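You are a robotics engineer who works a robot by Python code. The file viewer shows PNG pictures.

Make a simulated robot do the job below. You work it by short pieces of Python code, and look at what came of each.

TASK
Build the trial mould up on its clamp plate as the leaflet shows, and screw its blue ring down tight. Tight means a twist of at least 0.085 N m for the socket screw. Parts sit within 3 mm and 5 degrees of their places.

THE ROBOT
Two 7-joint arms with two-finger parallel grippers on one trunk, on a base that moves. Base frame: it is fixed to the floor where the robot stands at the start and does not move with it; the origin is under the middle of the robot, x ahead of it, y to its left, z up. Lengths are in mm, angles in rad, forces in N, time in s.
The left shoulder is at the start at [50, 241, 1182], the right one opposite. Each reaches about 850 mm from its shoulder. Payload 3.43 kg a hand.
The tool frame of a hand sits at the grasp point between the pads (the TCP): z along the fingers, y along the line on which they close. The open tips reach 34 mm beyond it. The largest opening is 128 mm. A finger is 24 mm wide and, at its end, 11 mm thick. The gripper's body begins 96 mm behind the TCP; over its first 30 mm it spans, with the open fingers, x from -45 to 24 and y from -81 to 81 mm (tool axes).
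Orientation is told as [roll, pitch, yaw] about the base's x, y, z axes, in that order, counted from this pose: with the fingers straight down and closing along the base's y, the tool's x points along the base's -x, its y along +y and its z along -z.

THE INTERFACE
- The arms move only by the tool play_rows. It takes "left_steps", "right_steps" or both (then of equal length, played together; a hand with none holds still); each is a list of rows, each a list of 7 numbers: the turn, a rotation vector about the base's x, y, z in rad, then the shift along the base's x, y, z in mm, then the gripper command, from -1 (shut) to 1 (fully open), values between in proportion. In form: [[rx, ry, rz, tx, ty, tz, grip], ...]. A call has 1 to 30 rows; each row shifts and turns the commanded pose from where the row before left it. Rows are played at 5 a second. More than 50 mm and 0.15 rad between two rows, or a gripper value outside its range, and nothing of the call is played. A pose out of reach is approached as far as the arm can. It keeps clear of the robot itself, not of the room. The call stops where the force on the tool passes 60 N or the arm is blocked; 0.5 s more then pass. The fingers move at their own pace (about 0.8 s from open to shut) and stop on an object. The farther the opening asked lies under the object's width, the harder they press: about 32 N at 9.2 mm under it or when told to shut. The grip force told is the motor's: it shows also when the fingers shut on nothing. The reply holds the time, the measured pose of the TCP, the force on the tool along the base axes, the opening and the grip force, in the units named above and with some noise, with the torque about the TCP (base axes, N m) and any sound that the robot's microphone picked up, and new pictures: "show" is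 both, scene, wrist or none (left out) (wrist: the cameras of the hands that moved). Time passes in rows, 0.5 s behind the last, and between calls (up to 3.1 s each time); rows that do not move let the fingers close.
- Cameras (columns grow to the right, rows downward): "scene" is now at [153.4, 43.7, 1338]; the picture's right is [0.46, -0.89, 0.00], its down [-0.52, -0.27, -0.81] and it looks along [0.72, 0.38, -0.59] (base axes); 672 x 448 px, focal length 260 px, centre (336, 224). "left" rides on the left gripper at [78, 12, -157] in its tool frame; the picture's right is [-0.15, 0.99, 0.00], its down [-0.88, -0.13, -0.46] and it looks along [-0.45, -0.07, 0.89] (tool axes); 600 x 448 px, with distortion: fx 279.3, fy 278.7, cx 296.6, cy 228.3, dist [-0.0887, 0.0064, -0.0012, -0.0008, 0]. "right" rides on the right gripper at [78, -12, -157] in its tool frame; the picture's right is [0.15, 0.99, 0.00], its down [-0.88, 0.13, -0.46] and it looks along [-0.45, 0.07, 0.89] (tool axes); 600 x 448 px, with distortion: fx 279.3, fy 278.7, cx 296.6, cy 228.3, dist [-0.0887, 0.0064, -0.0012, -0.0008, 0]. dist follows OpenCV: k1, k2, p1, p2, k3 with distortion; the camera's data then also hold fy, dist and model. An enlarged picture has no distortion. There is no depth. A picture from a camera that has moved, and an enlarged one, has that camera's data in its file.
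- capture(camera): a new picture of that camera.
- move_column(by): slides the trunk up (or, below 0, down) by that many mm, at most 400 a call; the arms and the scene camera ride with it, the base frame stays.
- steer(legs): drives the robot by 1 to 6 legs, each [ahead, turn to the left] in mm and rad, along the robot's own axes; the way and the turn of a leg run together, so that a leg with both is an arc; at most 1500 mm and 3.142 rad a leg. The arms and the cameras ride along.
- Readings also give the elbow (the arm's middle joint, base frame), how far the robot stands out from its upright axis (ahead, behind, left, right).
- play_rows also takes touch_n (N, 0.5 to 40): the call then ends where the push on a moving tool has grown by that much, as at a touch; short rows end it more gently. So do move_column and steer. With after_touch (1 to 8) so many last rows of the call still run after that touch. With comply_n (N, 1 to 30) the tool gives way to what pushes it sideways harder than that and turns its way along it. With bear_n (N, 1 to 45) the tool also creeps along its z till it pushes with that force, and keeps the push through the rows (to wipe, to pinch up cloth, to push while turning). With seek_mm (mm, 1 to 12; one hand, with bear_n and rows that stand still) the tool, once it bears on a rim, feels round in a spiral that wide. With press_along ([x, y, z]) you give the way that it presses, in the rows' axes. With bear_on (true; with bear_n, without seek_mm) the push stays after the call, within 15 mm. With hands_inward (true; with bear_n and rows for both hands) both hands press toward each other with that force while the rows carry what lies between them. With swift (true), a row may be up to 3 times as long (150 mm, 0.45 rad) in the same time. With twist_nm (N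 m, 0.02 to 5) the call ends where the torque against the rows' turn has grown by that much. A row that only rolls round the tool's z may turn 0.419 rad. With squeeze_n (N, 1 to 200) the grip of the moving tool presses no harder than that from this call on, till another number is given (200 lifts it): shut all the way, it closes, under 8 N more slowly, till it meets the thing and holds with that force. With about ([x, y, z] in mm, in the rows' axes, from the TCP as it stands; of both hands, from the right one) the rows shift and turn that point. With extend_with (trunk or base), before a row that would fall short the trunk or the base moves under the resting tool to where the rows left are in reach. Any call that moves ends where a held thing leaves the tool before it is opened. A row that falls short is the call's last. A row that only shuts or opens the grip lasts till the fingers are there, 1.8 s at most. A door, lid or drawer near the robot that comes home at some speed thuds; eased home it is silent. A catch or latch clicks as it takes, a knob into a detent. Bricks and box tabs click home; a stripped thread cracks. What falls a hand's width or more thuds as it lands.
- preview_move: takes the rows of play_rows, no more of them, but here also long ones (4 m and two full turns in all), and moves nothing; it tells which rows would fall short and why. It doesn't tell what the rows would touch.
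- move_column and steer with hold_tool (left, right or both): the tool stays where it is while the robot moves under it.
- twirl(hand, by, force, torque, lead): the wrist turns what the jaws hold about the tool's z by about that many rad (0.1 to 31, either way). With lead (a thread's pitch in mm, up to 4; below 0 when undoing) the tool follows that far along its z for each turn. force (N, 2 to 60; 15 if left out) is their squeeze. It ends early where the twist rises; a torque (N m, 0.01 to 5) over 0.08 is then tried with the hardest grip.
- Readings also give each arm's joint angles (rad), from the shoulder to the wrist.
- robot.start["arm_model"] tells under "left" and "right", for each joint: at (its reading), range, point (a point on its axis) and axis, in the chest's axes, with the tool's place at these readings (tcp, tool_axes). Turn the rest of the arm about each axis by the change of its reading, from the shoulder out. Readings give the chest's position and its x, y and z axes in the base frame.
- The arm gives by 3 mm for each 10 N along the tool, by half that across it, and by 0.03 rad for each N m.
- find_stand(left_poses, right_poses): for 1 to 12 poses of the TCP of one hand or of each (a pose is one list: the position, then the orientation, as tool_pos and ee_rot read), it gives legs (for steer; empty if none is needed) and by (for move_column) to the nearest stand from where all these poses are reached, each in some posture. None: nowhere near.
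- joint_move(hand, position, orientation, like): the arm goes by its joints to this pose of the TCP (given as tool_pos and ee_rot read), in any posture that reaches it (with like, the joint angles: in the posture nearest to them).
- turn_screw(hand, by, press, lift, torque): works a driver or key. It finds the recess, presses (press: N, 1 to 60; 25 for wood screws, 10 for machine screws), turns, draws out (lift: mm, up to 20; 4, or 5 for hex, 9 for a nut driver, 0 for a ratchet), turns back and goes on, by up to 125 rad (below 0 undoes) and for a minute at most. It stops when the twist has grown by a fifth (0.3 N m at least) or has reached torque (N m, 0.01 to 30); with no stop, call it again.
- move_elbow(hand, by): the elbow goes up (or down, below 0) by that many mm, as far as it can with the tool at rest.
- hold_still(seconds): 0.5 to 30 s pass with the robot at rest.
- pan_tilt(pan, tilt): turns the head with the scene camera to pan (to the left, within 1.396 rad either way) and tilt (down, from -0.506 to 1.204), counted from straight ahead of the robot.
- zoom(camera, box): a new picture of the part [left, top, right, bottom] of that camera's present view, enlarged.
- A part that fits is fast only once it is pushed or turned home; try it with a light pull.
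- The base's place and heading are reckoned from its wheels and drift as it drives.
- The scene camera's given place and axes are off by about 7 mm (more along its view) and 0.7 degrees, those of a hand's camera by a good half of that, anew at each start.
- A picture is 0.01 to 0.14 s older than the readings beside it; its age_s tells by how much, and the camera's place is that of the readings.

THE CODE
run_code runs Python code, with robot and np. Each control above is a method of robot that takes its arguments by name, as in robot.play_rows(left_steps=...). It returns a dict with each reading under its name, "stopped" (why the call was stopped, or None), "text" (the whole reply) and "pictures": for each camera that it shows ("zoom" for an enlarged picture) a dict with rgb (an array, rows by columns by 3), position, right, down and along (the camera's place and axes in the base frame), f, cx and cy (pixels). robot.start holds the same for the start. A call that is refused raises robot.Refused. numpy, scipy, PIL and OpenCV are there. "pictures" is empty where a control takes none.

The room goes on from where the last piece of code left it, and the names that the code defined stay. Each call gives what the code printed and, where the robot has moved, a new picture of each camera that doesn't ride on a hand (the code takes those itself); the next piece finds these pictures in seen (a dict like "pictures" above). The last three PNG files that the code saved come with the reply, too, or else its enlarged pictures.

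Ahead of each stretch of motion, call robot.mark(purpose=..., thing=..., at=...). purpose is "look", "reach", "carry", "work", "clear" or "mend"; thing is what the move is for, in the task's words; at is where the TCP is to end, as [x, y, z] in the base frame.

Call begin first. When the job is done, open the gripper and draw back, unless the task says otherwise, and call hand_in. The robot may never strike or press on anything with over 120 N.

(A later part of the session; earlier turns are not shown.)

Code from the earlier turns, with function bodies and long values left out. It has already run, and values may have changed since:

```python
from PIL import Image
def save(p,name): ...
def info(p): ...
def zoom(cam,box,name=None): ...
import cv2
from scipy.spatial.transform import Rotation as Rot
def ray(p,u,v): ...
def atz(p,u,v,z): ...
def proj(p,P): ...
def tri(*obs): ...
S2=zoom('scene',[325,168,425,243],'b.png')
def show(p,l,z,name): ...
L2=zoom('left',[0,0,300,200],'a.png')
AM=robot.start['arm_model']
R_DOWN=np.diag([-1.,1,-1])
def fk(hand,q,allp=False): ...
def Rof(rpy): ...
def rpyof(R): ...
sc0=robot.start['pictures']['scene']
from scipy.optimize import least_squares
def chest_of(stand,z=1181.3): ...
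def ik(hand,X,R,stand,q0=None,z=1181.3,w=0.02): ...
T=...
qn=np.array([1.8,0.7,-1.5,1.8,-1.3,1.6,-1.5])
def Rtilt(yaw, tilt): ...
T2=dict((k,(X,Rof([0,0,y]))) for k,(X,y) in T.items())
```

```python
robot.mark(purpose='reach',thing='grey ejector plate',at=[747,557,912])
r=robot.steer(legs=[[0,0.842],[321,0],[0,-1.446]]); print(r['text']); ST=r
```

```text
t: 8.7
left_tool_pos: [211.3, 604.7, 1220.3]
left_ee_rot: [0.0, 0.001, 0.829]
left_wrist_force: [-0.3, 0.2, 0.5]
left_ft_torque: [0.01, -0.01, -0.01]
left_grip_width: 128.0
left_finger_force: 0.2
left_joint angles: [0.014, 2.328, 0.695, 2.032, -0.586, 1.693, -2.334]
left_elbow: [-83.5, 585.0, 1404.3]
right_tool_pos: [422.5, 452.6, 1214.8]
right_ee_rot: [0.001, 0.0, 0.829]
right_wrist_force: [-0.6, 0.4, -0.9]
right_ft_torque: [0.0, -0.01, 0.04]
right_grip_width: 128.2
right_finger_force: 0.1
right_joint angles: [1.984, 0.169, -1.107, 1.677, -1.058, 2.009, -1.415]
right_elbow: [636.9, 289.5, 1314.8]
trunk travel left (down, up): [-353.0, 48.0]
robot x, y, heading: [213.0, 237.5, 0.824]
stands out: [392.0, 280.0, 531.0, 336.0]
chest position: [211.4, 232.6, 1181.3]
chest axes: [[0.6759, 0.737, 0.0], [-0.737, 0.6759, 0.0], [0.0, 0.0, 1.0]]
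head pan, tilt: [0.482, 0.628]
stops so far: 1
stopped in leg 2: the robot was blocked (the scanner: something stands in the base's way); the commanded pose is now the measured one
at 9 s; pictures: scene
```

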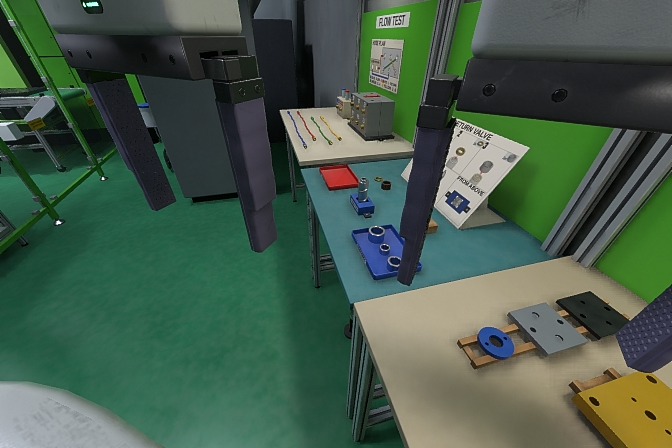

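```python
def cap(c,name=None):
    p=robot.capture(camera=c)['pictures'][c]
    if name: save(p,name)
    return p
Rf2=cap('right','a.png');Lf2=cap('left','b.png')
S7=zoom('scene',[445,270,645,400],'c.png'); S7b=zoom('scene',[450,305,562,380]); S7c=zoom('scene',[500,285,635,365]); SC7=seen['scene']
print(info(S7))
```

```text
{'position': [283.1, 375.5, 1338.0], 'right': [0.9663, -0.2572, 0.0], 'down': [-0.1511, -0.5676, -0.8093], 'along': [0.2082, 0.7821, -0.5874], 'f': 872.8, 'cx': -366.2, 'cy': -149.0, 'age_s': 0.034}
at 9 s; pictures: a.png, b.png, c.png
```

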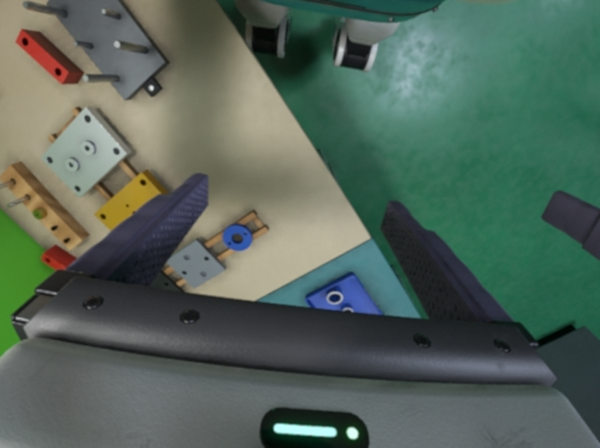

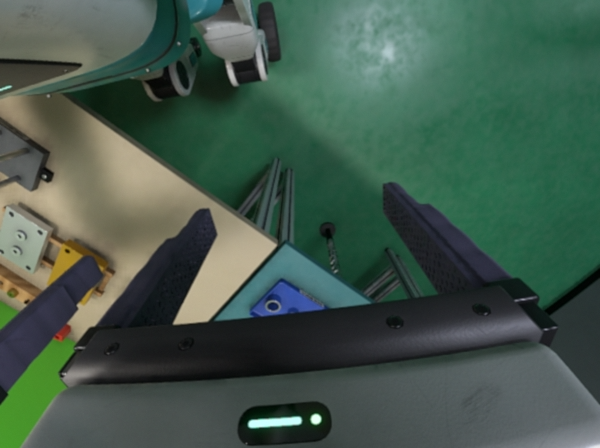

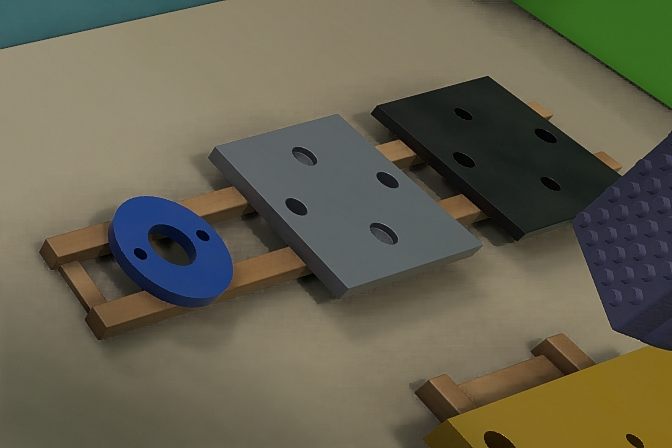

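```python
R7a=zoom('right',[160,200,280,290]);R7b=zoom('right',[0,90,180,270],'a.png');R7c=zoom('right',[0,0,180,110])
r=robot.steer(legs=[[0,-1.43]],touch_n=15); print(r['text']); ST=r
```

```text
t: 20.4
left_tool_pos: [579.8, 291.6, 1220.8]
left_ee_rot: [0.001, 0.0, -0.583]
left_wrist_force: [-0.7, -0.2, 0.3]
left_ft_torque: [0.03, 0.01, -0.01]
left_grip_width: 128.0
left_finger_force: 0.0
left_joint angles: [0.014, 2.328, 0.695, 2.032, -0.586, 1.693, -2.334]
left_elbow: [515.9, 581.1, 1403.1]
right_tool_pos: [461.4, 56.8, 1215.2]
right_ee_rot: [-0.001, 0.001, -0.582]
right_wrist_force: [0.4, -0.4, -0.2]
right_ft_torque: [-0.01, 0.0, 0.01]
right_grip_width: 128.2
right_finger_force: 0.0
right_joint angles: [1.984, 0.169, -1.107, 1.677, -1.058, 2.009, -1.415]
right_elbow: [337.2, -178.0, 1313.3]
trunk travel left (down, up): [-353.0, 48.0]
robot x, y, heading: [211.4, 234.4, -0.583]
stands out: [392.0, 280.0, 531.0, 337.0]
chest position: [211.4, 232.6, 1181.3]
chest axes: [[0.8351, -0.5501, 0.0], [0.5501, 0.8351, 0.0001], [0.0, -0.0001, 1.0]]
head pan, tilt: [0.482, 0.628]
stops so far: 1
at 20 s; pictures: scene, a.png
```

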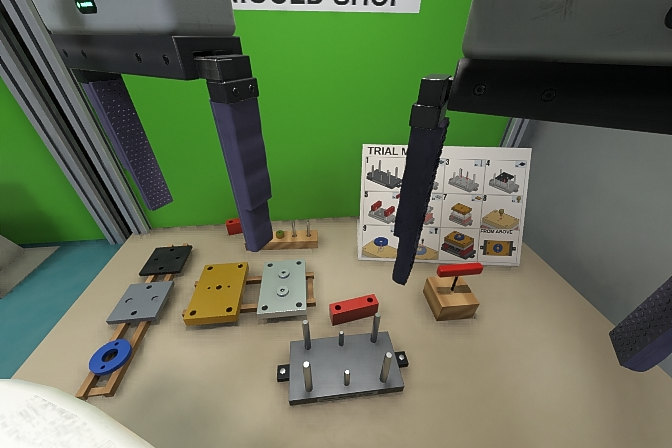

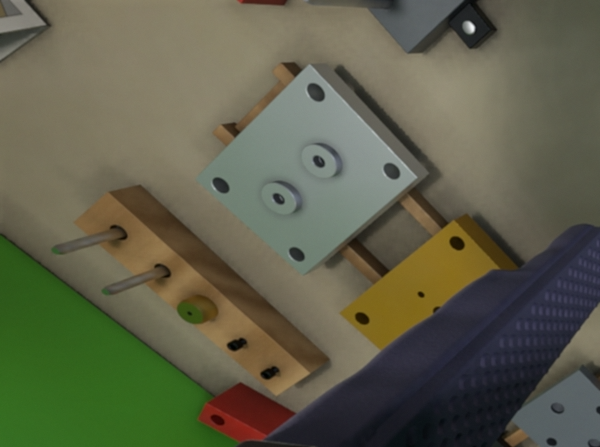

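```python
for c in ('scene','left','right'):
    ps=[cap(c) for i in range(8)]
    print(c,np.array([p['position'] for p in ps]).mean(0).round(2),np.array([p['position'] for p in ps]).std(0).round(2),np.array([p['along'] for p in ps]).std(0).round(4))
cap('left','a.png');cap('right','b.png')
SA=zoom('scene',[270,310,415,410],'c.png')
```

```text
scene [ 363.6  184.9 1338. ] [0. 0. 0.] [0. 0. 0.]
left [ 519.6  344.4 1376.8] [0. 0. 0.] [0. 0. 0.]
right [ 388.6   91.8 1371.2] [0. 0. 0.] [0. 0. 0.]
at 20 s; pictures: a.png, b.png, c.png
```

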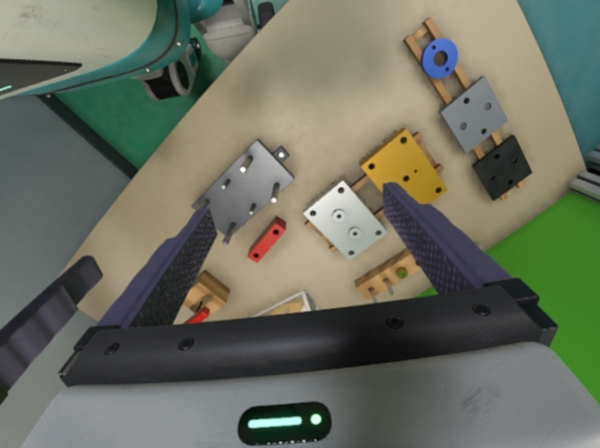

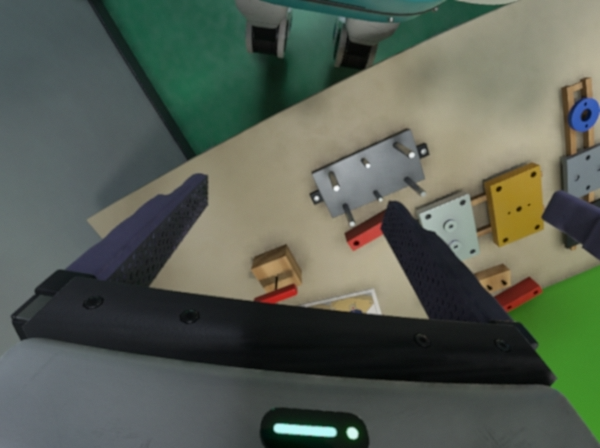

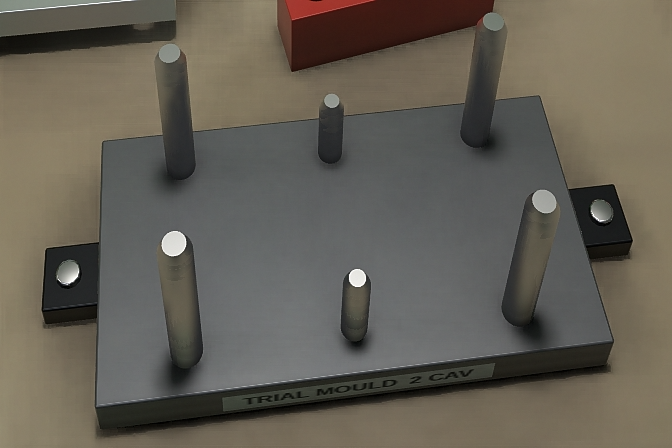

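```python
CAL={'scene':np.zeros(6),'left':np.zeros(6),'right':np.zeros(6)}
def corr(p,c=None):
    c=CAL[p['cam']] if c is None else c
    R=np.array([p['right'],p['down'],p['along']],float).T
    U,_,Vt=np.linalg.svd(R);R=U@Vt
    q=dict(p);q['position']=np.array(p['position'],float)+R@c[3:6]
    R=R@Rot.from_rotvec(c[:3]).as_matrix();q['right'],q['down'],q['along']=R.T
    return q
def cap(c,name=None):
    p=dict(robot.capture(camera=c)['pictures'][c]);p['cam']=c
    if name: save(p,name)
    return p
def zoom(cam,box,name=None):
    p=dict(robot.zoom(camera=cam,box=[float(b) for b in box])['pictures']['zoom']);p['cam']=cam
    if name: save(p,name)
    return p
def zat(cam,X,half,name=None,full=None):
    f=full or cap(cam);pc=corr(f);X=np.array(X,float)
    uv=proj(pc,[X+np.array([a,b,0])*half for a,b in((1,0),(-1,0),(0,1),(0,-1),(.7,.7),(-.7,.7),(.7,-.7),(-.7,-.7))])
    H,W=f['rgb'].shape[:2];lo=uv.min(0);hi=uv.max(0);c=(lo+hi)/2
    s=max((hi[0]-lo[0])/W,(hi[1]-lo[1])/H,1/6.5);w=W*s/2;h=H*s/2
    if not(0<c[0]<W and 0<c[1]<H): return None
    if s>=1: w,h=W/2,H/2
    c=np.clip(c,[w,h],[W-w,H-h])
    return zoom(cam,[c[0]-w,c[1]-h,c[0]+w,c[1]+h],name)
def top(p,X,half,n=400,grid=10):
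    # top view on plane z=X[2]: up = +x, left = +y
    g=np.linspace(half,-half,n);xx,yy=np.meshgrid(X[0]+g,X[1]+g,indexing='ij')
    uv=proj(corr(p),np.stack([xx.ravel(),yy.ravel(),np.full(n*n,X[2])],1)).reshape(n,n,2).astype(np.float32)
    im=cv2.remap(np.asarray(p['rgb']).astype(np.uint8),uv[...,0],uv[...,1],cv2.INTER_CUBIC).copy()
    if grid:
        for ax in (0,1):
            for v in np.arange(np.ceil((X[ax]-half)/grid)*grid,X[ax]+half,grid):
                k=int(round((X[ax]+half-v)/(2*half)*(n-1)))
                lab=(round(v/grid)%2==0)
                if ax==0:
                    cv2.line(im,(0,k),(6,k),(255,255,0),1)
                    if lab: cv2.putText(im,str(int(v)),(8,k+4),0,0.35,(255,255,0),1)
                else:
                    cv2.line(im,(k,0),(k,6),(255,255,0),1)
                    if lab: cv2.putText(im,str(int(v)),(k-10,17),0,0.35,(255,255,0),1)
    return im
def tile(ims,name,cols=3):
    h=max(i.shape[0] for i in ims);w=max(i.shape[1] for i in ims);cols=min(cols,len(ims));rows=-(-len(ims)//cols)
    o=np.zeros((rows*h,cols*w,3),np.uint8)
    for k,i in enumerate(ims): o[k//cols*h:k//cols*h+i.shape[0],k%cols*w:k%cols*w+i.shape[1]]=i
    Image.fromarray(o).save(name)
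G={'clamp':([570,148,925],105),'grey':([747,557,885],70),'black':([869,556,885],70),'ring':([621,555,883],50),'gold':([752,398,897],95),'core':([752,260,893],95),'block':([925,280,905],115),'redn':([678,115,900],65),'redf':([1000,390,900],65),'key':([680,-100,940],70)}
V1={}
for c in ('scene','left','right'):
    f=cap(c);V1[c,'full']=f
    for k,(X,h) in G.items(): V1[c,k]=zat(c,X,h,full=f)
tile([top(V1[c,k],[G[k][0][0],G[k][0][1],z],h) for k,z,h in(('clamp',957,100),('core',893,100),('gold',897,100)) for c in('scene','left','right')],'a.png')
tile([top(V1[c,k],G[k][0],G[k][1]) for c in('scene','left') for k in('ring','grey','black') ],'b.png')
```

```text
at 20 s; pictures: a.png, b.png
```

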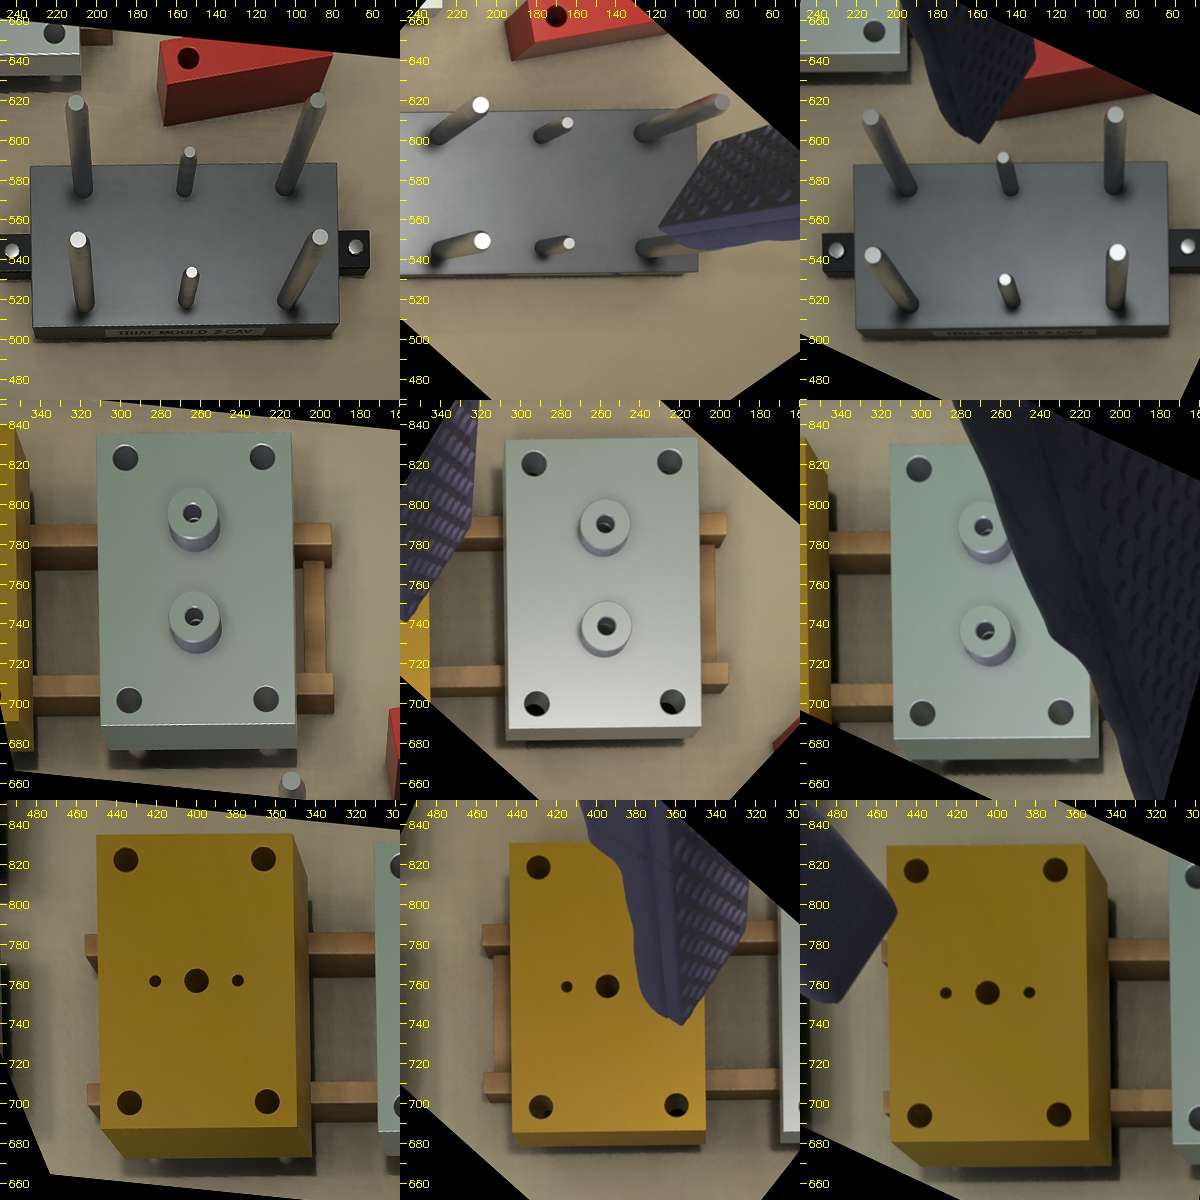

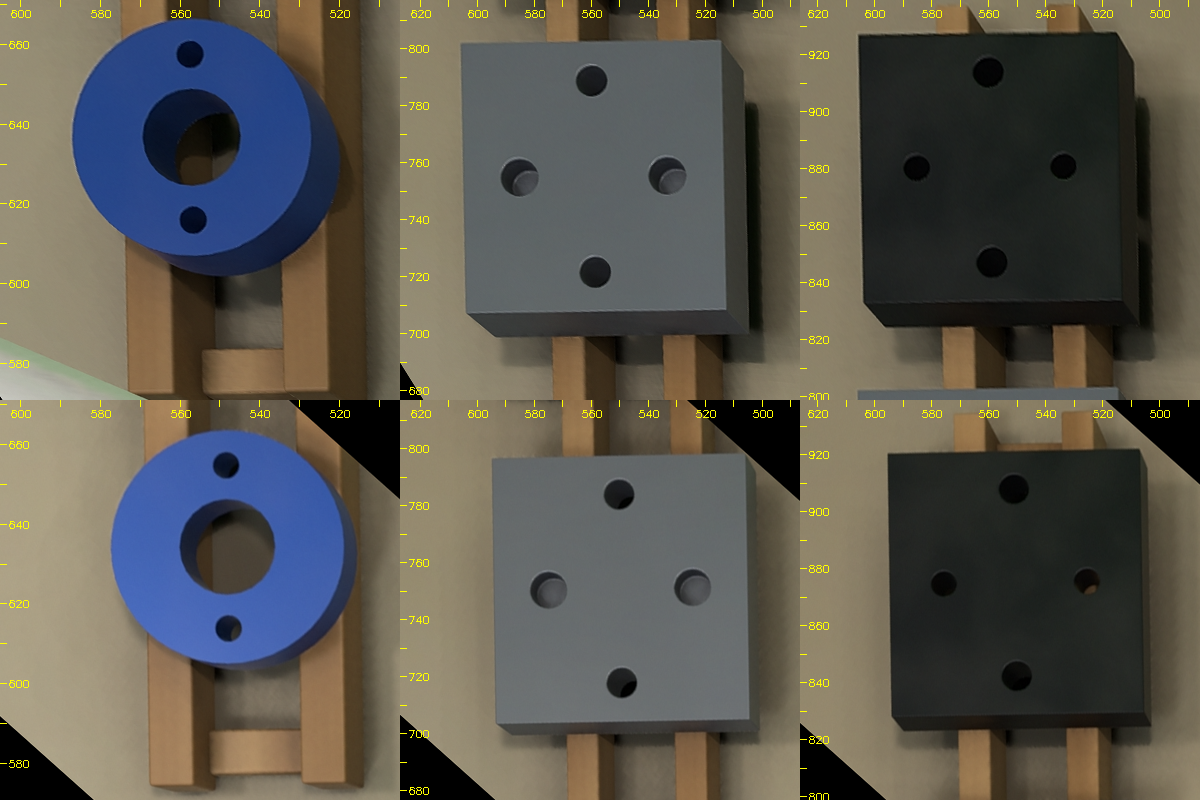

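```python
from scipy.ndimage import map_coordinates, gaussian_filter
from scipy.signal import fftconvolve
def circ(p,X,r,s=3.0,tol=0.6,arc=None,res=0.1):
    X=np.array(X,float);half=r+s+2;n=int(2*half/res)+1;n=min(n,301);res=2*half/(n-1)
    im=top(p,X,half,n,grid=0);g=np.sqrt(im.astype(float)+8);g=gaussian_filter(g,(0.18/res,0.18/res,0))
    gi,gj=np.gradient(g,axis=(0,1))
    th=np.linspace(0,2*np.pi,72,endpoint=False) if arc is None else np.linspace(arc[0],arc[1],60)
    di,dj=-np.cos(th),-np.sin(th);c0=(n-1)/2;S=int(s/res);sc=np.zeros((2*S+1,2*S+1))
    for a,b in zip(di[::2],dj[::2]):
        i0=int(round(c0+a*r/res))-S;j0=int(round(c0+b*r/res))-S
        sl=(slice(i0,i0+2*S+1),slice(j0,j0+2*S+1))
        sc+=np.sqrt(np.linalg.norm(gi[sl]*a+gj[sl]*b,axis=2))
    k=np.unravel_index(gaussian_filter(sc,1).argmax(),sc.shape);c=np.array([c0+k[0]-S,c0+k[1]-S]);rr=r/res
    for it in range(3):
        t=np.linspace(-tol,tol,41)/res*(1 if it==0 else 0.7)+rr
        I=c[0]+di[:,None]*t;J=c[1]+dj[:,None]*t
        m=np.sqrt(sum((map_coordinates(gi[...,ch],[I,J],order=1)*di[:,None]+map_coordinates(gj[...,ch],[I,J],order=1)*dj[:,None])**2 for ch in range(3)))
        kk=m.argmax(1);ok=(kk>0)&(kk<40);a=np.arange(len(th));E=np.stack([I[a,kk],J[a,kk]],1)[ok]
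        if len(E)<8: break
        so=least_squares(lambda v:np.r_[(np.linalg.norm(E-v[:2],axis=1)-v[2])*res,0.3*(v[2]*res-r)],np.r_[c,rr],loss='cauchy',f_scale=0.08)
        c=so.x[:2];rr=so.x[2]
    q=float((np.abs(np.linalg.norm(E-c,axis=1)-rr)*res<0.15).sum()/len(th))
    Y=np.array([X[0]+half-c[0]*res,X[1]+half-c[1]*res,X[2]])
    vis=cv2.resize(im,(130,130));f=130/n
    for a,b in zip(di[::4],dj[::4]): cv2.circle(vis,(int((c[1]+.5+b*rr)*f),int((c[0]+.5+a*rr)*f)),0,(255,0,255),-1)
    return Y,rr*res,q,vis
# features: name -> [xyz, radius, group]
F={}
def addF(n,X,r,g):F[n]=[np.array(X,float),r,g]
for n,X in (('pFL',(546,209)),('pFR',(547,88)),('pBL',(615,210)),('pBR',(616,89))): addF(n,[*X,957],4,'clamp')
addF('sF',[548,149,917],2.8,'clamp');addF('sB',[615,149,917],2.8,'clamp')
for n,X in (('cFL',(698,295)),('cFR',(699,226)),('cBL',(820,296)),('cBR',(821,228))): addF(n,[*X,893],6.5,'core')
for n,X in (('gFL',(698,433)),('gFR',(698,365)),('gBL',(819,435)),('gBR',(820,366))): addF(n,[*X,897],6.4,'gold')
addF('gC',[758,399,897],6.1,'gold');addF('gL',[758,420,897],3,'gold');addF('gR',[758,379,897],3,'gold')
addF('eF',[720,554,885],5.4,'grey');addF('eB',[786,555,885],5.4,'grey');addF('eL',[752,580,885],6.4,'grey');addF('eR',[753,529,885],6.4,'grey')
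addF('kF',[845,554,885],5.3,'black');addF('kB',[911,555,885],5.3,'black');addF('kL',[877,580,885],4.5,'black');addF('kR',[878,530,885],4.5,'black')
addF('rC',[635,553,883],12,'ring');addF('rF',[615,552,883],3.3,'ring');addF('rB',[656,553,883],3.3,'ring')
OBS=[]  # (name, picture, uv, weight)
def observe(p,names,s=2.5,off=(0,0),qmin=0.55,add=True,w=1.0):
    vs=[]
    for n in names:
        X,r,g=F[n];X=X+np.array([off[0],off[1],0])
        uv=proj(corr(p),X)[0];H,W=p['rgb'].shape[:2]
        if not(3<uv[0]<W-3 and 3<uv[1]<H-3): continue
        Y,rr,q,vis=circ(p,X,r,s)
        ok=q>=qmin and abs(rr-r)<0.45
        cv2.putText(vis,f"{n} {p['cam'][0]} {rr:.2f} {q:.2f}",(1,10),0,0.36,(0,255,0) if ok else (255,0,0),1);vs.append(vis)
        if ok and add: OBS.append((n,p,proj(corr(p),Y)[0],w))
    return vs
grp=lambda g:[n for n in F if F[n][2]==g]
vs=[]
for c,off in(('scene',(2.5,2)),('left',(0,-3)),('right',(-3,3))):
    for g in('clamp','core','gold','grey','black','ring'):
        if V1[c,g] is not None: vs+=observe(V1[c,g],grp(g),s=4,off=off)
tile(vs,'a.png',9);print(len(OBS))
```

```text
68
at 20 s; pictures: a.png
```

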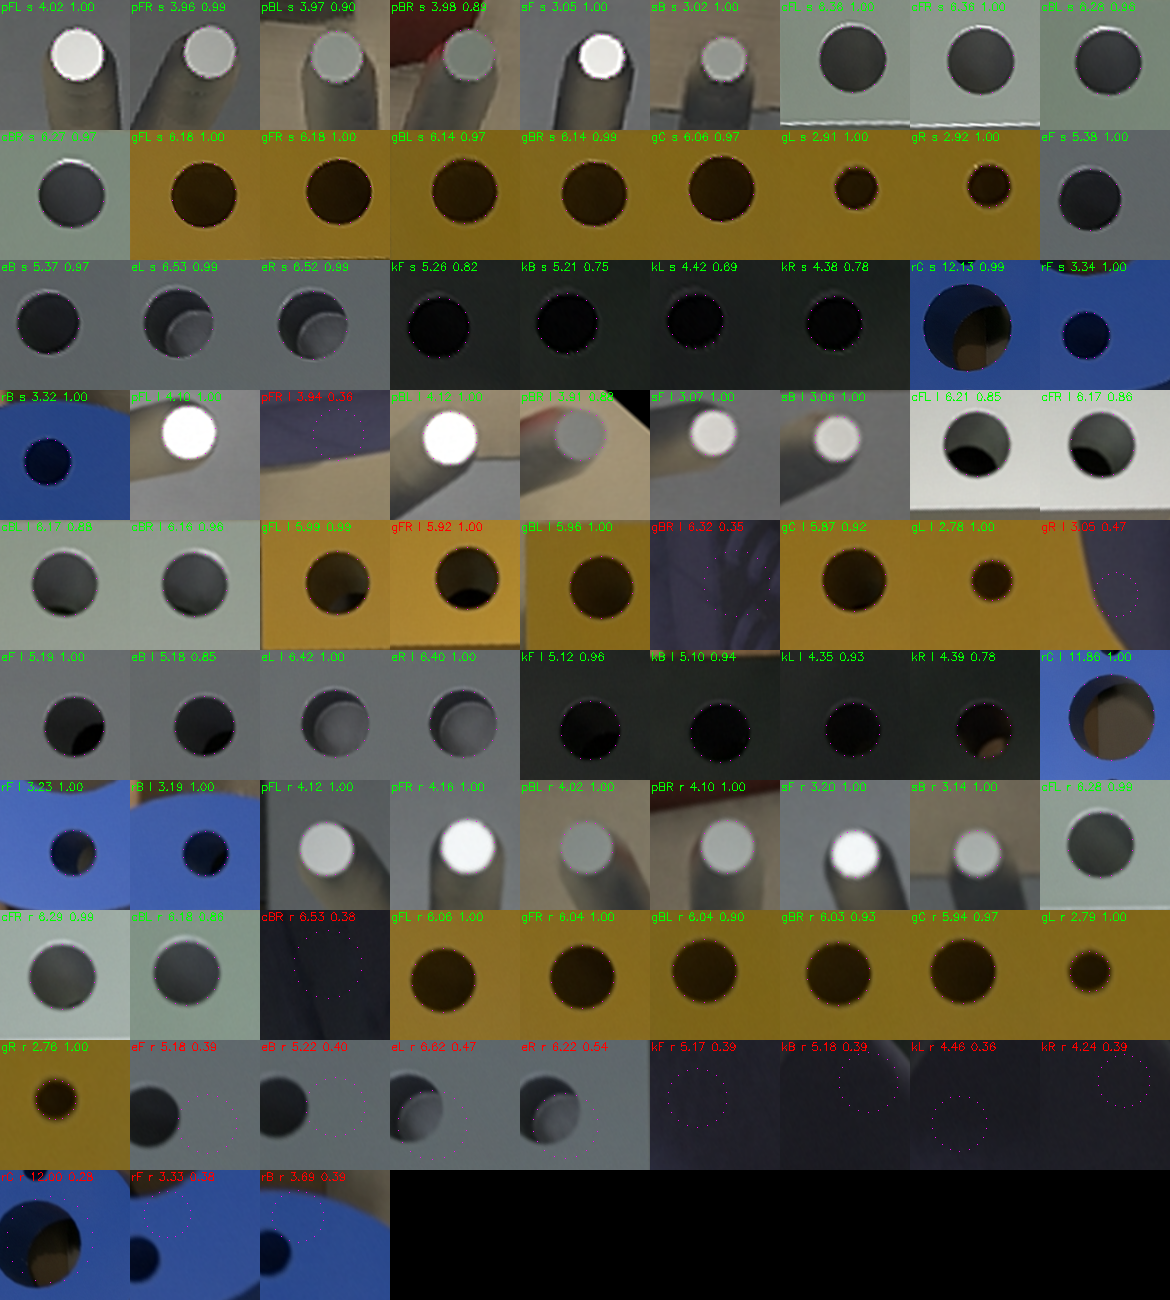

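```python
for n,r in dict(sF=3.05,sB=3.05,gFL=6.1,gFR=6.1,gBL=6.1,gBR=6.1,cFL=6.25,cFR=6.25,cBL=6.25,cBR=6.25,gL=2.9,gR=2.9,eF=5.3,eB=5.3).items():F[n][1]=r
PLANES=[['pFL','pFR','pBL','pBR'],['sF','sB'],grp('core'),grp('gold'),grp('grey'),grp('black'),grp('ring')]
def vkey(p):return (p['cam'],)+tuple(np.round(p['position'],1))+tuple(np.round(p['right'],4))
def basis(p):
    R=np.array([p['right'],p['down'],p['along']],float).T;U,_,Vt=np.linalg.svd(R);return U@Vt
EXTRA=[]
def BA(verbose=True,vs_t=0.2,vs_r=0.0006):
    names=sorted({o[0] for o in OBS});ni={n:i for i,n in enumerate(names)}
    views=[];vi={}
    for o in OBS:
        k=vkey(o[1])
        if k not in vi: vi[k]=len(views);views.append(o[1])
    cams=['scene','left','right'];vc=np.array([cams.index(p['cam']) for p in views])
    R0_=np.array([basis(p) for p in views]);P0=np.array([p['position'] for p in views],float)
    ov=np.array([vi[vkey(o[1])] for o in OBS]);on=np.array([ni[o[0]] for o in OBS]);ow=np.array([o[3] for o in OBS])
    D=np.array([basis(o[1]).T@ray(corr(o[1],np.zeros(6)),*o[2])[1] for o in OBS])
    X0=np.array([F[n][0] for n in names]);nv=len(views)
    sig=np.array([[.008]*3+[4,4,6],[.0045]*3+[2.3,2.3,3.5],[.0045]*3+[2.3,2.3,3.5]])
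    pl=[[ni[n] for n in P if n in ni] for P in PLANES];pl=[p for p in pl if len(p)>1]
    def un(x):return x[:18].reshape(3,6),x[18:18+6*nv].reshape(nv,6),x[18+6*nv:].reshape(-1,3)
    def res(x,raw=False):
        C,Vd,X=un(x);c=C[vc]+Vd
        P=P0+np.einsum('vij,vj->vi',R0_,c[:,3:]);R=R0_@Rot.from_rotvec(c[:,:3]).as_matrix()
        d=np.einsum('oji,oj->oi',R[ov],X[on]-P[ov]);dist=np.linalg.norm(d,axis=1,keepdims=True);e=d-D*dist
        if raw:return e
        e=e/(0.04+dist*0.00015)*ow[:,None];m=np.linalg.norm(e,axis=1,keepdims=True);e=e/np.sqrt(np.sqrt(1+(m/2)**2))
        ex=[f(C,lambda n:X[ni[n]]) for f in EXTRA]
        return np.concatenate([e.ravel(),(C/sig).ravel(),(Vd/np.array([vs_r]*3+[vs_t]*3)).ravel(),((X-X0)/50).ravel()]+[(X[p,2]-X[p,2].mean())/0.05 for p in pl]+ex)
    x0=np.r_[np.concatenate([CAL[c] for c in cams]),np.zeros(6*nv),X0.ravel()]
    s=least_squares(res,x0,method='lm',x_scale=np.r_[np.tile([.002]*3+[1]*3,3+nv),np.ones(X0.size)])
    C,Vd,X=un(s.x);cov=np.linalg.inv(s.jac.T@s.jac);sC,_,sX=un(np.sqrt(np.diag(cov)))
    for i,c in enumerate(cams):CAL[c]=C[i].copy()
    for n in names:F[n][0]=X[ni[n]].copy()
    e=np.linalg.norm(res(s.x,True),axis=1)
    global VD;VD={k:Vd[i] for k,i in vi.items()}
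    if verbose:
        print('rms',e.std().round(3),e.mean().round(3),'worst',[(OBS[i][0],OBS[i][1]['cam'],e[i].round(2)) for i in np.argsort(-e)[:4]])
        for i,c in enumerate(cams):print(c,C[i,:3].round(4),C[i,3:].round(2),'+-',sC[i,:3].round(4),sC[i,3:].round(2))
        print('view deltas max',np.abs(Vd).max(0).round(4))
    return {n:sX[ni[n]] for n in names}
def pf(g):
    for n in grp(g):print(n,F[n][0].round(2),end='; ')
    print()
np.set_printoptions(suppress=True,linewidth=160)
sd=BA()
for g in('grey','ring'):observe(V1['right',g],grp(g))
sd=BA()
for g in('clamp','core','gold','grey','black','ring'):pf(g)
print(sd['eF'],sd['pFL'])
tile([top(V1[c,k],[G[k][0][0],G[k][0][1],z],h) for k,z,h in(('block',890,110),('redn',900,60),('key',960,70)) for c in('scene','left','right') if V1[c,k] is not None],'a.png')
save(V1['scene','grey'],'b.png')
```

```text
rms 0.021 0.038 worst [('kR', 'scene', np.float64(0.13)), ('kR', 'left', np.float64(0.1)), ('eL', 'scene', np.float64(0.08)), ('cFR', 'scene', np.float64(0.08))]
scene [-0.0001  0.0052 -0.0029] [-0.32  3.03 -3.79] +- [0.0018 0.0027 0.0023] [1.62 1.77 2.22]
left [0.0039 0.0045 0.0014] [-1.59 -0.61 -4.88] +- [0.0021 0.0023 0.0027] [1.98 1.6  2.29]
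right [-0.0034 -0.0073 -0.0011] [1.26 2.18 4.68] +- [0.0019 0.0023 0.0027] [1.97 1.59 2.26]
view deltas max [0.0001 0.0001 0.     0.0121 0.0165 0.0159]
rms 0.023 0.046 worst [('kR', 'scene', np.float64(0.14)), ('eL', 'scene', np.float64(0.12)), ('kR', 'left', np.float64(0.1)), ('eR', 'right', np.float64(0.1))]
scene [-0.0001  0.0054 -0.003 ] [-0.32  3.3  -3.86] +- [0.0017 0.0027 0.0023] [1.61 1.76 2.22]
left [0.0037 0.0044 0.0014] [-1.12 -0.81 -4.81] +- [0.0021 0.0022 0.0027] [1.97 1.59 2.28]
right [-0.0031 -0.0072 -0.001 ] [0.81 2.26 4.88] +- [0.0018 0.0022 0.0027] [1.97 1.58 2.25]
view deltas max [0.0001 0.0001 0.     0.0085 0.0171 0.0159]
pFL [547.43 207.61 951.03]; pFR [548.89  84.38 951.03]; pBL [616.99 208.49 951.03]; pBR [618.46  85.32 951.03]; sF [549.03 146.08 910.35]; sB [616.56 146.97 910.35]; 
cFL [701.58 294.52 885.18]; cFR [702.35 224.94 885.18]; cBL [824.56 296.07 885.18]; cBR [825.28 226.54 885.18]; 
gFL [699.88 433.78 889.63]; gFR [700.61 364.11 889.63]; gBL [822.98 435.22 889.63]; gBR [823.72 365.61 889.63]; gC [761.84 399.69 889.63]; gL [761.58 420.56 889.63]; gR [762.02 378.79 889.63]; 
eF [719.1  557.89 879.89]; eB [786.55 558.95 879.89]; eL [752.28 584.18 879.89]; eR [753.1  532.41 879.89]; 
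kF [847.87 559.84 877.26]; kB [915.17 560.93 877.26]; kL [881.12 586.22 877.26]; kR [881.89 534.54 877.26]; 
rC [633.69 556.46 878.16]; rF [612.82 556.1  878.16]; rB [654.56 556.79 878.16]; 
[3.25008506 3.77971968 4.78324702] [1.99186837 1.71973536 4.07690205]
at 20 s; pictures: a.png, b.png
```

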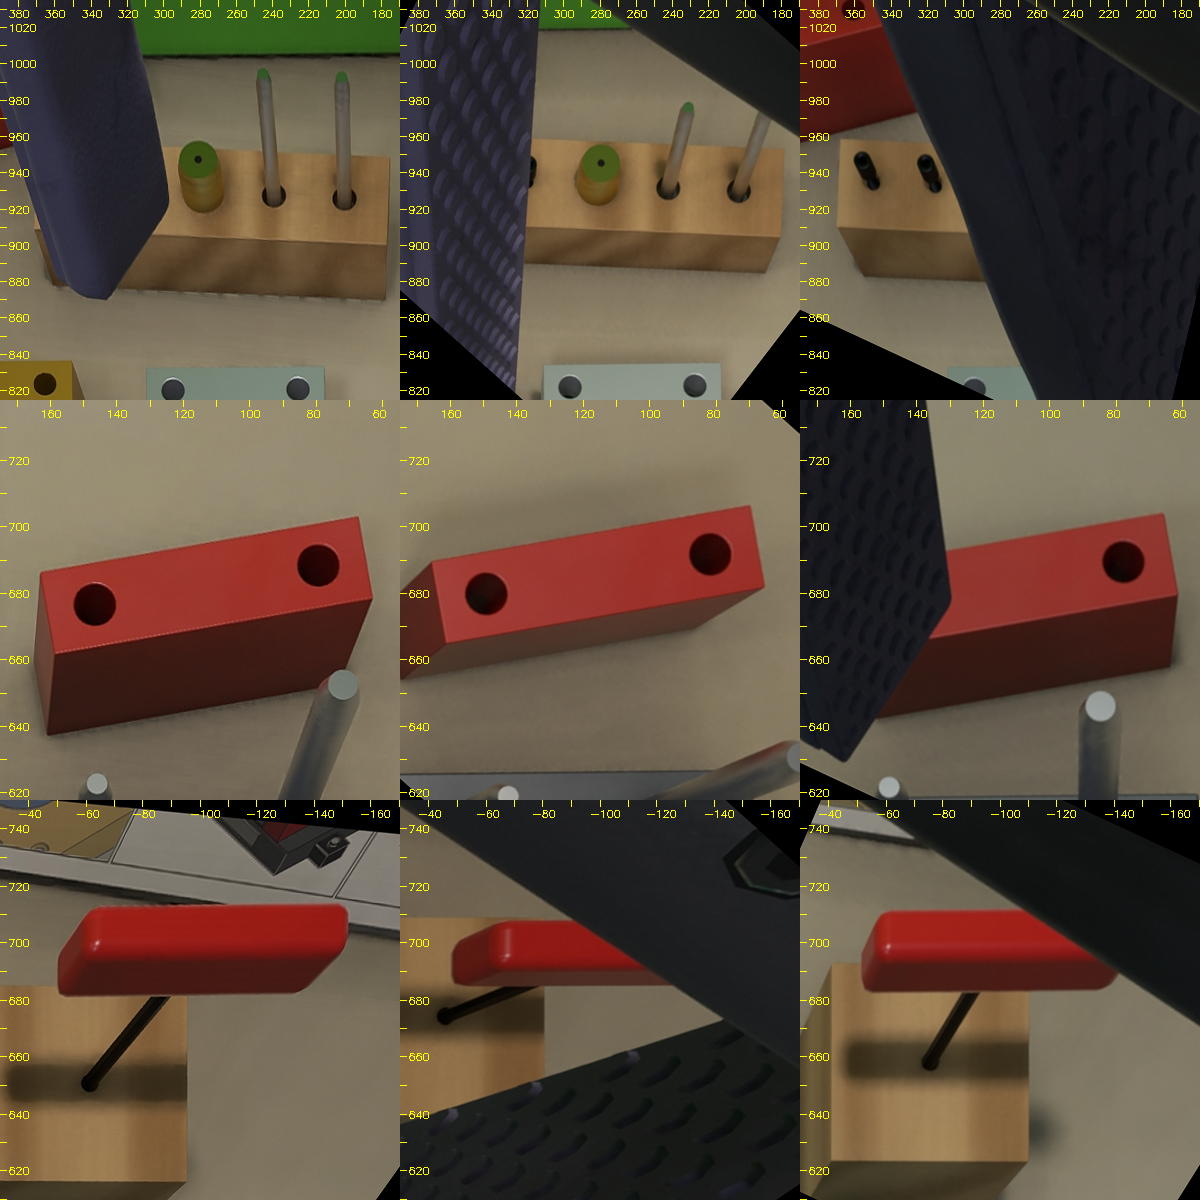

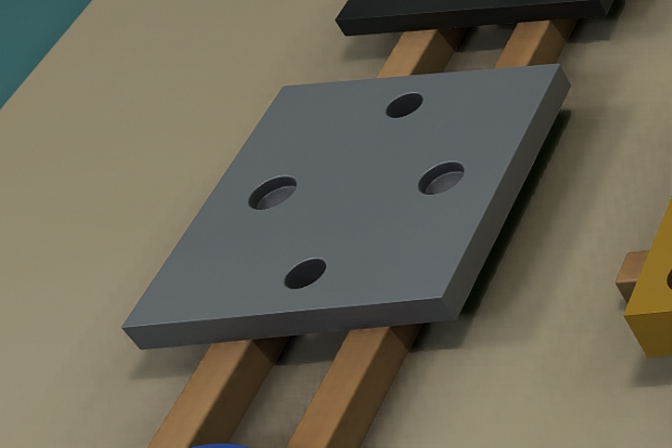

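```python
CAMT={'left':(np.array([78,12,-157.]),),'right':(np.array([78,-12,-157.]),)}
def rows_between(X0,R0,X1,R1,g0,g1=None,step=40,rstep=0.13,n=None,ease=True):
    g1=g0 if g1 is None else g1
    d=np.array(X1,float)-X0;rv=Rot.from_matrix(R1@R0.T).as_rotvec()
    n=n or max(1,int(np.ceil(max(np.linalg.norm(d)/step,np.linalg.norm(rv)/rstep))))
    return [[*(rv/n),*(d/n),g0+(g1-g0)*(i+1)/n] for i in range(n)]
X0=np.array(ST['left_tool_pos']);R0t=Rof(ST['left_ee_rot'])
W=[(X0,R0t),([752,557,1000],Rof([0,0,0])),([752,557,910],Rof([0,0,0])),([752,557,1010],Rof([0,0,0])),([583,146,1010],Rof([0,0,0])),([583,146,910],Rof([0,0,0]))]
rows=sum([rows_between(np.array(W[i][0],float),W[i][1],W[i+1][0],W[i+1][1],1,n=2) for i in range(len(W)-1)],[])
r=robot.preview_move(left_steps=rows);print(r)
stand=[211.4,232.6,-0.5825]
for q0 in([2.5,0.8,-1.9,1.87,-0.6,1.6,-2.7],[2.2,1.2,-2.1,1.87,-1,1.6,-2.7]):
  for X in([752,557,1000],[752,557,910],[880,560,910],[633,556,910]):
    q,e,er=ik('left',X,Rof([0,0,0]),stand,q0=np.array(q0),w=0.0005);print(X,q.round(2),round(e,1),fk('left',q,True)[2][3].round(0))
```

```text
{'stopped': None, 'text': 'every row is in reach', 'every row is in reach': '', 'pictures': {}}
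[752, 557, 1000] [ 2.07  1.87 -1.76  1.85 -1.63  1.89 -2.58] 0.0 [-12. 543. -38.]
[752, 557, 910] [ 1.95  1.91 -1.95  1.86 -1.69  1.59 -2.59] 0.0 [-26. 540. -38.]
[880, 560, 910] [ 1.78  1.49 -1.92  1.25 -1.51  1.44 -2.81] 0.0 [ 95. 549.   2.]
[633, 556, 910] [ 1.39  2.22 -1.62  2.28 -1.61  1.35 -2.5 ] 0.0 [-119.  500.   30.]
[752, 557, 1000] [ 2.13  1.87 -1.8   1.85 -1.64  1.91 -2.58] 0.0 [-10. 543. -43.]
[752, 557, 910] [ 1.89  1.9  -1.91  1.86 -1.68  1.57 -2.59] 0.0 [-26. 541. -32.]
[880, 560, 910] [ 1.89  1.48 -2.05  1.25 -1.49  1.43 -2.81] 0.0 [ 95. 548.   5.]
[633, 556, 910] [ 1.7   2.25 -1.77  2.28 -1.69  1.55 -2.51] 0.0 [-126.  495.  -27.]
at 20 s; pictures: scene
```

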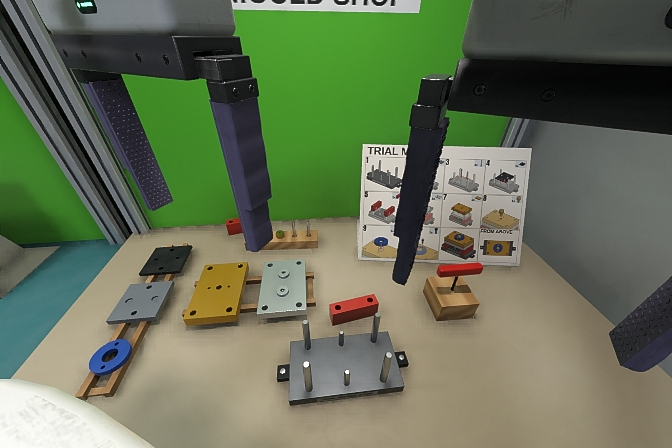

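```python
CAMR={'left':np.array([[-0.15,0.99,0],[-0.88,-0.13,-0.46],[-0.45,-0.07,0.89]]).T,'right':np.array([[0.15,0.99,0],[-0.88,0.13,-0.46],[-0.45,0.07,0.89]]).T}
def fakecam(hand,X,R):
    Rc=R@CAMR[hand];p=dict(V1[hand,'full']);p['position']=np.array(X)+R@CAMT[hand][0];p['right'],p['down'],p['along']=Rc.T;return p
for X,yw,tl in(([440,-60,1040],0.8,0.9),([450,-60,1050],0.9,1.0),([460,-70,1060],0.95,1.05)):
    R=Rtilt(yw,tl);p=fakecam('right',X,R)
    q,e,er=ik('right',X,R,stand)
    print(p['position'].round(0),proj(p,[[583,146,880],[583,146,950],[583,146,1000],[548,208,950],[618,85,950]]).round(0).tolist(),q.round(2),round(e,1),fk('right',q,True)[2][[3,5]].round(0).tolist())
    print(robot.preview_move(right_steps=rows_between(np.array(ST['right_tool_pos']),Rof(ST['right_ee_rot']),X,R,1,n=8))['text'])
D0=Rof([0,0,0])
W=[(X0,R0t),([752,557,1000],D0),([752,557,910],D0),([752,557,1010],D0),([583,146,1010],D0),([583,146,910],D0),([583,146,1010],D0),([930,240,1010],D0),([930,240,945],D0),([930,240,1060],D0),([583,172,1060],D0),([583,172,950],D0),([583,172,1010],D0),([880,560,1000],D0),([880,560,905],D0),([880,560,1000],D0),([583,146,1000],D0)]
rows=sum([rows_between(np.array(W[i][0],float),W[i][1],W[i+1][0],W[i+1][1],1,n=1) for i in range(len(W)-1)],[])
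print(robot.preview_move(left_steps=rows)['text'])
```

```text
[ 329. -191. 1076.] [[319.0, 163.0], [315.0, 204.0], [311.0, 235.0], [353.0, 213.0], [272.0, 194.0]] [ 2.43  1.03 -2.57  2.51 -1.7   0.24 -3.  ] 44.1 [[173.0, -502.0, 116.0], [276.0, -250.0, -11.0]]
right hand would fall short: row 7, 8 (row 7: joint 7 at its end (1 is at the shoulder); short by 9.0 mm and 0.07 rad; another posture of the arm reaches the last pose; with extend_with the robot looks for a place from which the rows are in reach)
[ 351. -204. 1069.] [[313.0, 136.0], [307.0, 179.0], [303.0, 211.0], [345.0, 189.0], [265.0, 168.0]] [ 0.68  0.33 -0.02  2.46 -1.54  2.01 -3.  ] 78.0 [[251.0, -340.0, -216.0], [279.0, -266.0, 75.0]]
right hand would fall short: row 7, 8 (row 7: joint 7 at its end (1 is at the shoulder); short by 17.0 mm and 0.14 rad; another posture of the arm reaches the last pose; with extend_with the robot looks for a place from which the rows are in reach)
[ 368. -219. 1070.] [[316.0, 122.0], [310.0, 165.0], [306.0, 197.0], [346.0, 175.0], [269.0, 153.0]] [ 0.71  0.3   0.02  2.41 -1.49  2.01 -3.  ] 88.9 [[258.0, -334.0, -211.0], [290.0, -275.0, 82.0]]
right hand would fall short: row 7, 8 (row 7: joint 7 at its end (1 is at the shoulder); short by 23.0 mm and 0.192 rad; another posture of the arm reaches the last pose; with extend_with the robot looks for a place from which the rows are in reach)
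every row is in reach
at 20 s; pictures: scene
```

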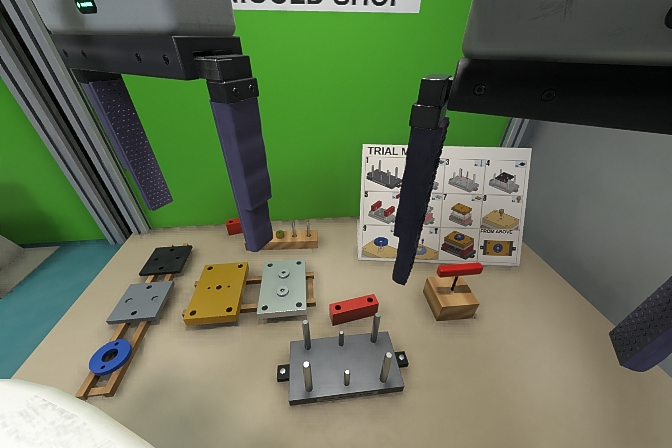

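```python
for X,yw,tl in(([450,-30,1030],0.7,0.65),([460,-40,1030],0.8,0.65),([440,-40,1040],0.7,0.7),([470,-50,1030],0.9,0.65)):
    R=Rtilt(yw,tl);p=fakecam('right',X,R)
    q,e,er=ik('right',X,R,stand)
    print(p['position'].round(0),proj(p,[[583,146,880],[583,146,950],[583,146,1000],[548,208,950],[618,85,950]]).round(0).tolist(),q.round(2),round(e,1),fk('right',q,True)[2][[3,5]].round(0).tolist())
    print(robot.preview_move(right_steps=rows_between(np.array(ST['right_tool_pos']),Rof(ST['right_ee_rot']),X,R,1,n=8))['text'])
```

```text
[ 338. -140. 1108.] [[320.0, 203.0], [317.0, 244.0], [315.0, 277.0], [361.0, 253.0], [270.0, 235.0]] [ 1.35  1.04 -1.16  2.44 -1.57  1.16 -3.  ] 7.7 [[221.0, -498.0, -30.0], [294.0, -215.0, 39.0]]
every row is in reach
[ 359. -161. 1108.] [[315.0, 204.0], [312.0, 245.0], [309.0, 278.0], [353.0, 255.0], [266.0, 233.0]] [ 1.45  0.98 -1.26  2.41 -1.57  1.15 -3.  ] 25.2 [[237.0, -489.0, -17.0], [299.0, -201.0, 42.0]]
right hand would fall short: row 8 (row 8: joint 7 at its end (1 is at the shoulder); short by 20.0 mm and 0.14 rad; another posture of the arm reaches the last pose; with extend_with the robot looks for a place from which the rows are in reach)
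[ 325. -153. 1110.] [[321.0, 194.0], [318.0, 234.0], [315.0, 265.0], [359.0, 242.0], [273.0, 225.0]] [ 1.15  1.05 -0.91  2.48 -1.57  1.24 -3.  ] 14.3 [[209.0, -502.0, -57.0], [283.0, -229.0, 45.0]]
right hand would fall short: row 8 (row 8: joint 7 at its end (1 is at the shoulder); short by 10.0 mm and 0.087 rad; another posture of the arm reaches the last pose; with extend_with the robot looks for a place from which the rows are in reach)
[ 382. -181. 1108.] [[309.0, 204.0], [306.0, 245.0], [303.0, 278.0], [344.0, 256.0], [262.0, 232.0]] [ 1.65  0.96 -1.49  2.4  -1.57  1.04 -3.  ] 42.3 [[244.0, -483.0, 17.0], [301.0, -189.0, 40.0]]
right hand would fall short: row 7, 8 (row 7: joint 7 at its end (1 is at the shoulder); short by 6.0 mm and 0.052 rad; another posture of the arm reaches the last pose; with extend_with the robot looks for a place from which the rows are in reach)
at 20 s; pictures: scene
```

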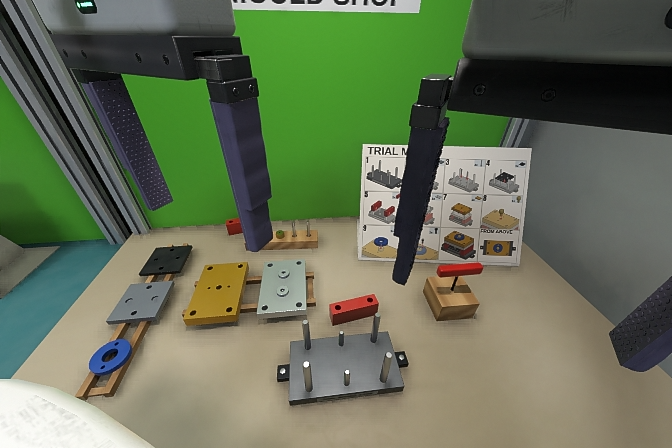

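```python
from scipy.spatial.transform import Slerp
CMD={h:[np.array(ST[h+'_tool_pos'],float),Rof(ST[h+'_ee_rot']),1.0] for h in('left','right')}
LOG=[]
def gv(w): return float(np.clip(w/64-1,-1,1))
def plan(hand,wps,R1=None,g1=None,step=42,rstep=0.13,blend=40,rspan=(0,1),gspan=(0,1),n=None):
    X0,R0,g0=CMD[hand];R1=R0 if R1 is None else R1;g1=g0 if g1 is None else g1
    P=[np.array(X0,float)]+[np.array(w,float) for w in wps];pts=[P[0]]
    bl=blend if isinstance(blend,(list,tuple)) else [blend]*len(P)
    for i in range(1,len(P)-1):
        a=P[i-1]-P[i];b=P[i+1]-P[i];la=np.linalg.norm(a);lb=np.linalg.norm(b)
        da=min(bl[i-1],la*(0.9 if i==1 else .5));db=min(bl[i-1],lb*(0.9 if i==len(P)-2 else .5))
        for t in np.linspace(0,1,12):pts.append(P[i]+(1-t)**2*a/la*da+t*t*b/lb*db)
    pts.append(P[-1]);pts=np.array(pts);s=np.r_[0,np.cumsum(np.linalg.norm(np.diff(pts,axis=0),axis=1)+1e-9)];L=s[-1]
    rv=Rot.from_matrix(R1@R0.T).as_rotvec()
    for m in ([n] if n else range(1,200)):
        w=np.ones(m)
        if m>=4:w[0]=w[-1]=0.45
        if m>=7:w[0]=w[-1]=0.3;w[1]=w[-2]=0.7
        u=np.r_[0,np.cumsum(w)]/w.sum();Q=np.stack([np.interp(u*L,s,pts[:,k]) for k in range(3)],1)
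        ur=np.clip((u-rspan[0])/(rspan[1]-rspan[0]),0,1);ug=np.clip((u-gspan[0])/(gspan[1]-gspan[0]),0,1)
        if np.linalg.norm(np.diff(Q,axis=0),axis=1).max()<=step+1e-6 and np.diff(ur).max()*np.linalg.norm(rv)<=rstep:break
    rows=[[float(v) for v in [*(rv*(ur[i+1]-ur[i])),*(Q[i+1]-Q[i]),g0+(g1-g0)*ug[i+1]]] for i in range(m)]
    return rows,[P[-1],R1,g1]
def brief(r,hand='left'):
    print('t',r['t'],'pos',r[hand+'_tool_pos'],'rot',r[hand+'_ee_rot'],'F',r[hand+'_wrist_force'],'T',r[hand+'_ft_torque'],'w',r[hand+'_grip_width'],'gf',r[hand+'_finger_force'],'q',np.round(r[hand+'_joint angles'],2).tolist(),'chest',r['chest position'])
    std=('t:','left_','right_','trunk travel','robot x','stands out','chest ','head pan','stops so far')
    for l in r['text'].split('\n'):
        if not l.startswith(std) or 'mean' in l and l.startswith(hand): print('  >',l)
def done(r,hand,end):
    global ST;ST=r;LOG.append(r);CMD[hand]=end
    if r['stopped']: CMD[hand]=[np.array(r[hand+'_tool_pos'],float),Rof(r[hand+'_ee_rot']),end[2]]
    brief(r,hand);return r
def go(wps,R1=None,g1=None,hand='left',kw=None,tail=0,**k):
    rows,end=plan(hand,wps,R1,g1,**k);rows+=[[0,0,0,0,0,0,end[2]]]*tail
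    for i in range(0,len(rows),30):
        r=robot.play_rows(**{hand+'_steps':rows[i:i+30]},**(kw or {}))
        if r['stopped']:break
    return done(r,hand,end)
robot.mark(purpose='reach',thing='grey ejector plate',at=[752,557,1000])
rl,el=plan('left',[[740,540,1100],[752,557,1000]],Rof([0,0,0.015]),blend=80,rspan=(0,0.85))
rr,er=plan('right',[[455,-40,1180],[455,-40,1020]],Rtilt(0.65,0.65),n=len(rl),blend=70)
print(len(rl),robot.preview_move(left_steps=rl,right_steps=rr)['text'])
r=robot.play_rows(left_steps=rl,right_steps=rr);done(r,'left',el);done(r,'right',er)
cap('left','a.png');cap('right','b.png')
```

```text
12 every row is in reach
t 23.4 pos [750.1, 556.9, 1000.0] rot [0.002, -0.001, 0.017] F [-1.2, 0.0, 0.2] T [-0.01, -0.04, -0.02] w 128.0 gf 0.0 q [0.75, 2.02, -0.88, 1.86, -1.28, 1.4, -2.61] chest [211.4, 232.6, 1181.8]
  > left joints allow a turn about the tool's z of: [0.349, -6.109]
  > right joints allow a turn about the tool's z of: [5.934, 0.0]
t 23.4 pos [454.4, -41.1, 1020.8] rot [-0.004, -0.651, 0.619] F [-0.9, -0.4, -0.4] T [0.01, 0.05, -0.01] w 128.2 gf 0.0 q [1.41, 1.11, -1.29, 2.42, -1.6, 1.07, -3.01] chest [211.4, 232.6, 1181.8]
  > left joints allow a turn about the tool's z of: [0.349, -6.109]
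  > right joints allow a turn about the tool's z of: [5.934, 0.0]
at 23 s; pictures: scene, a.png, b.png
```

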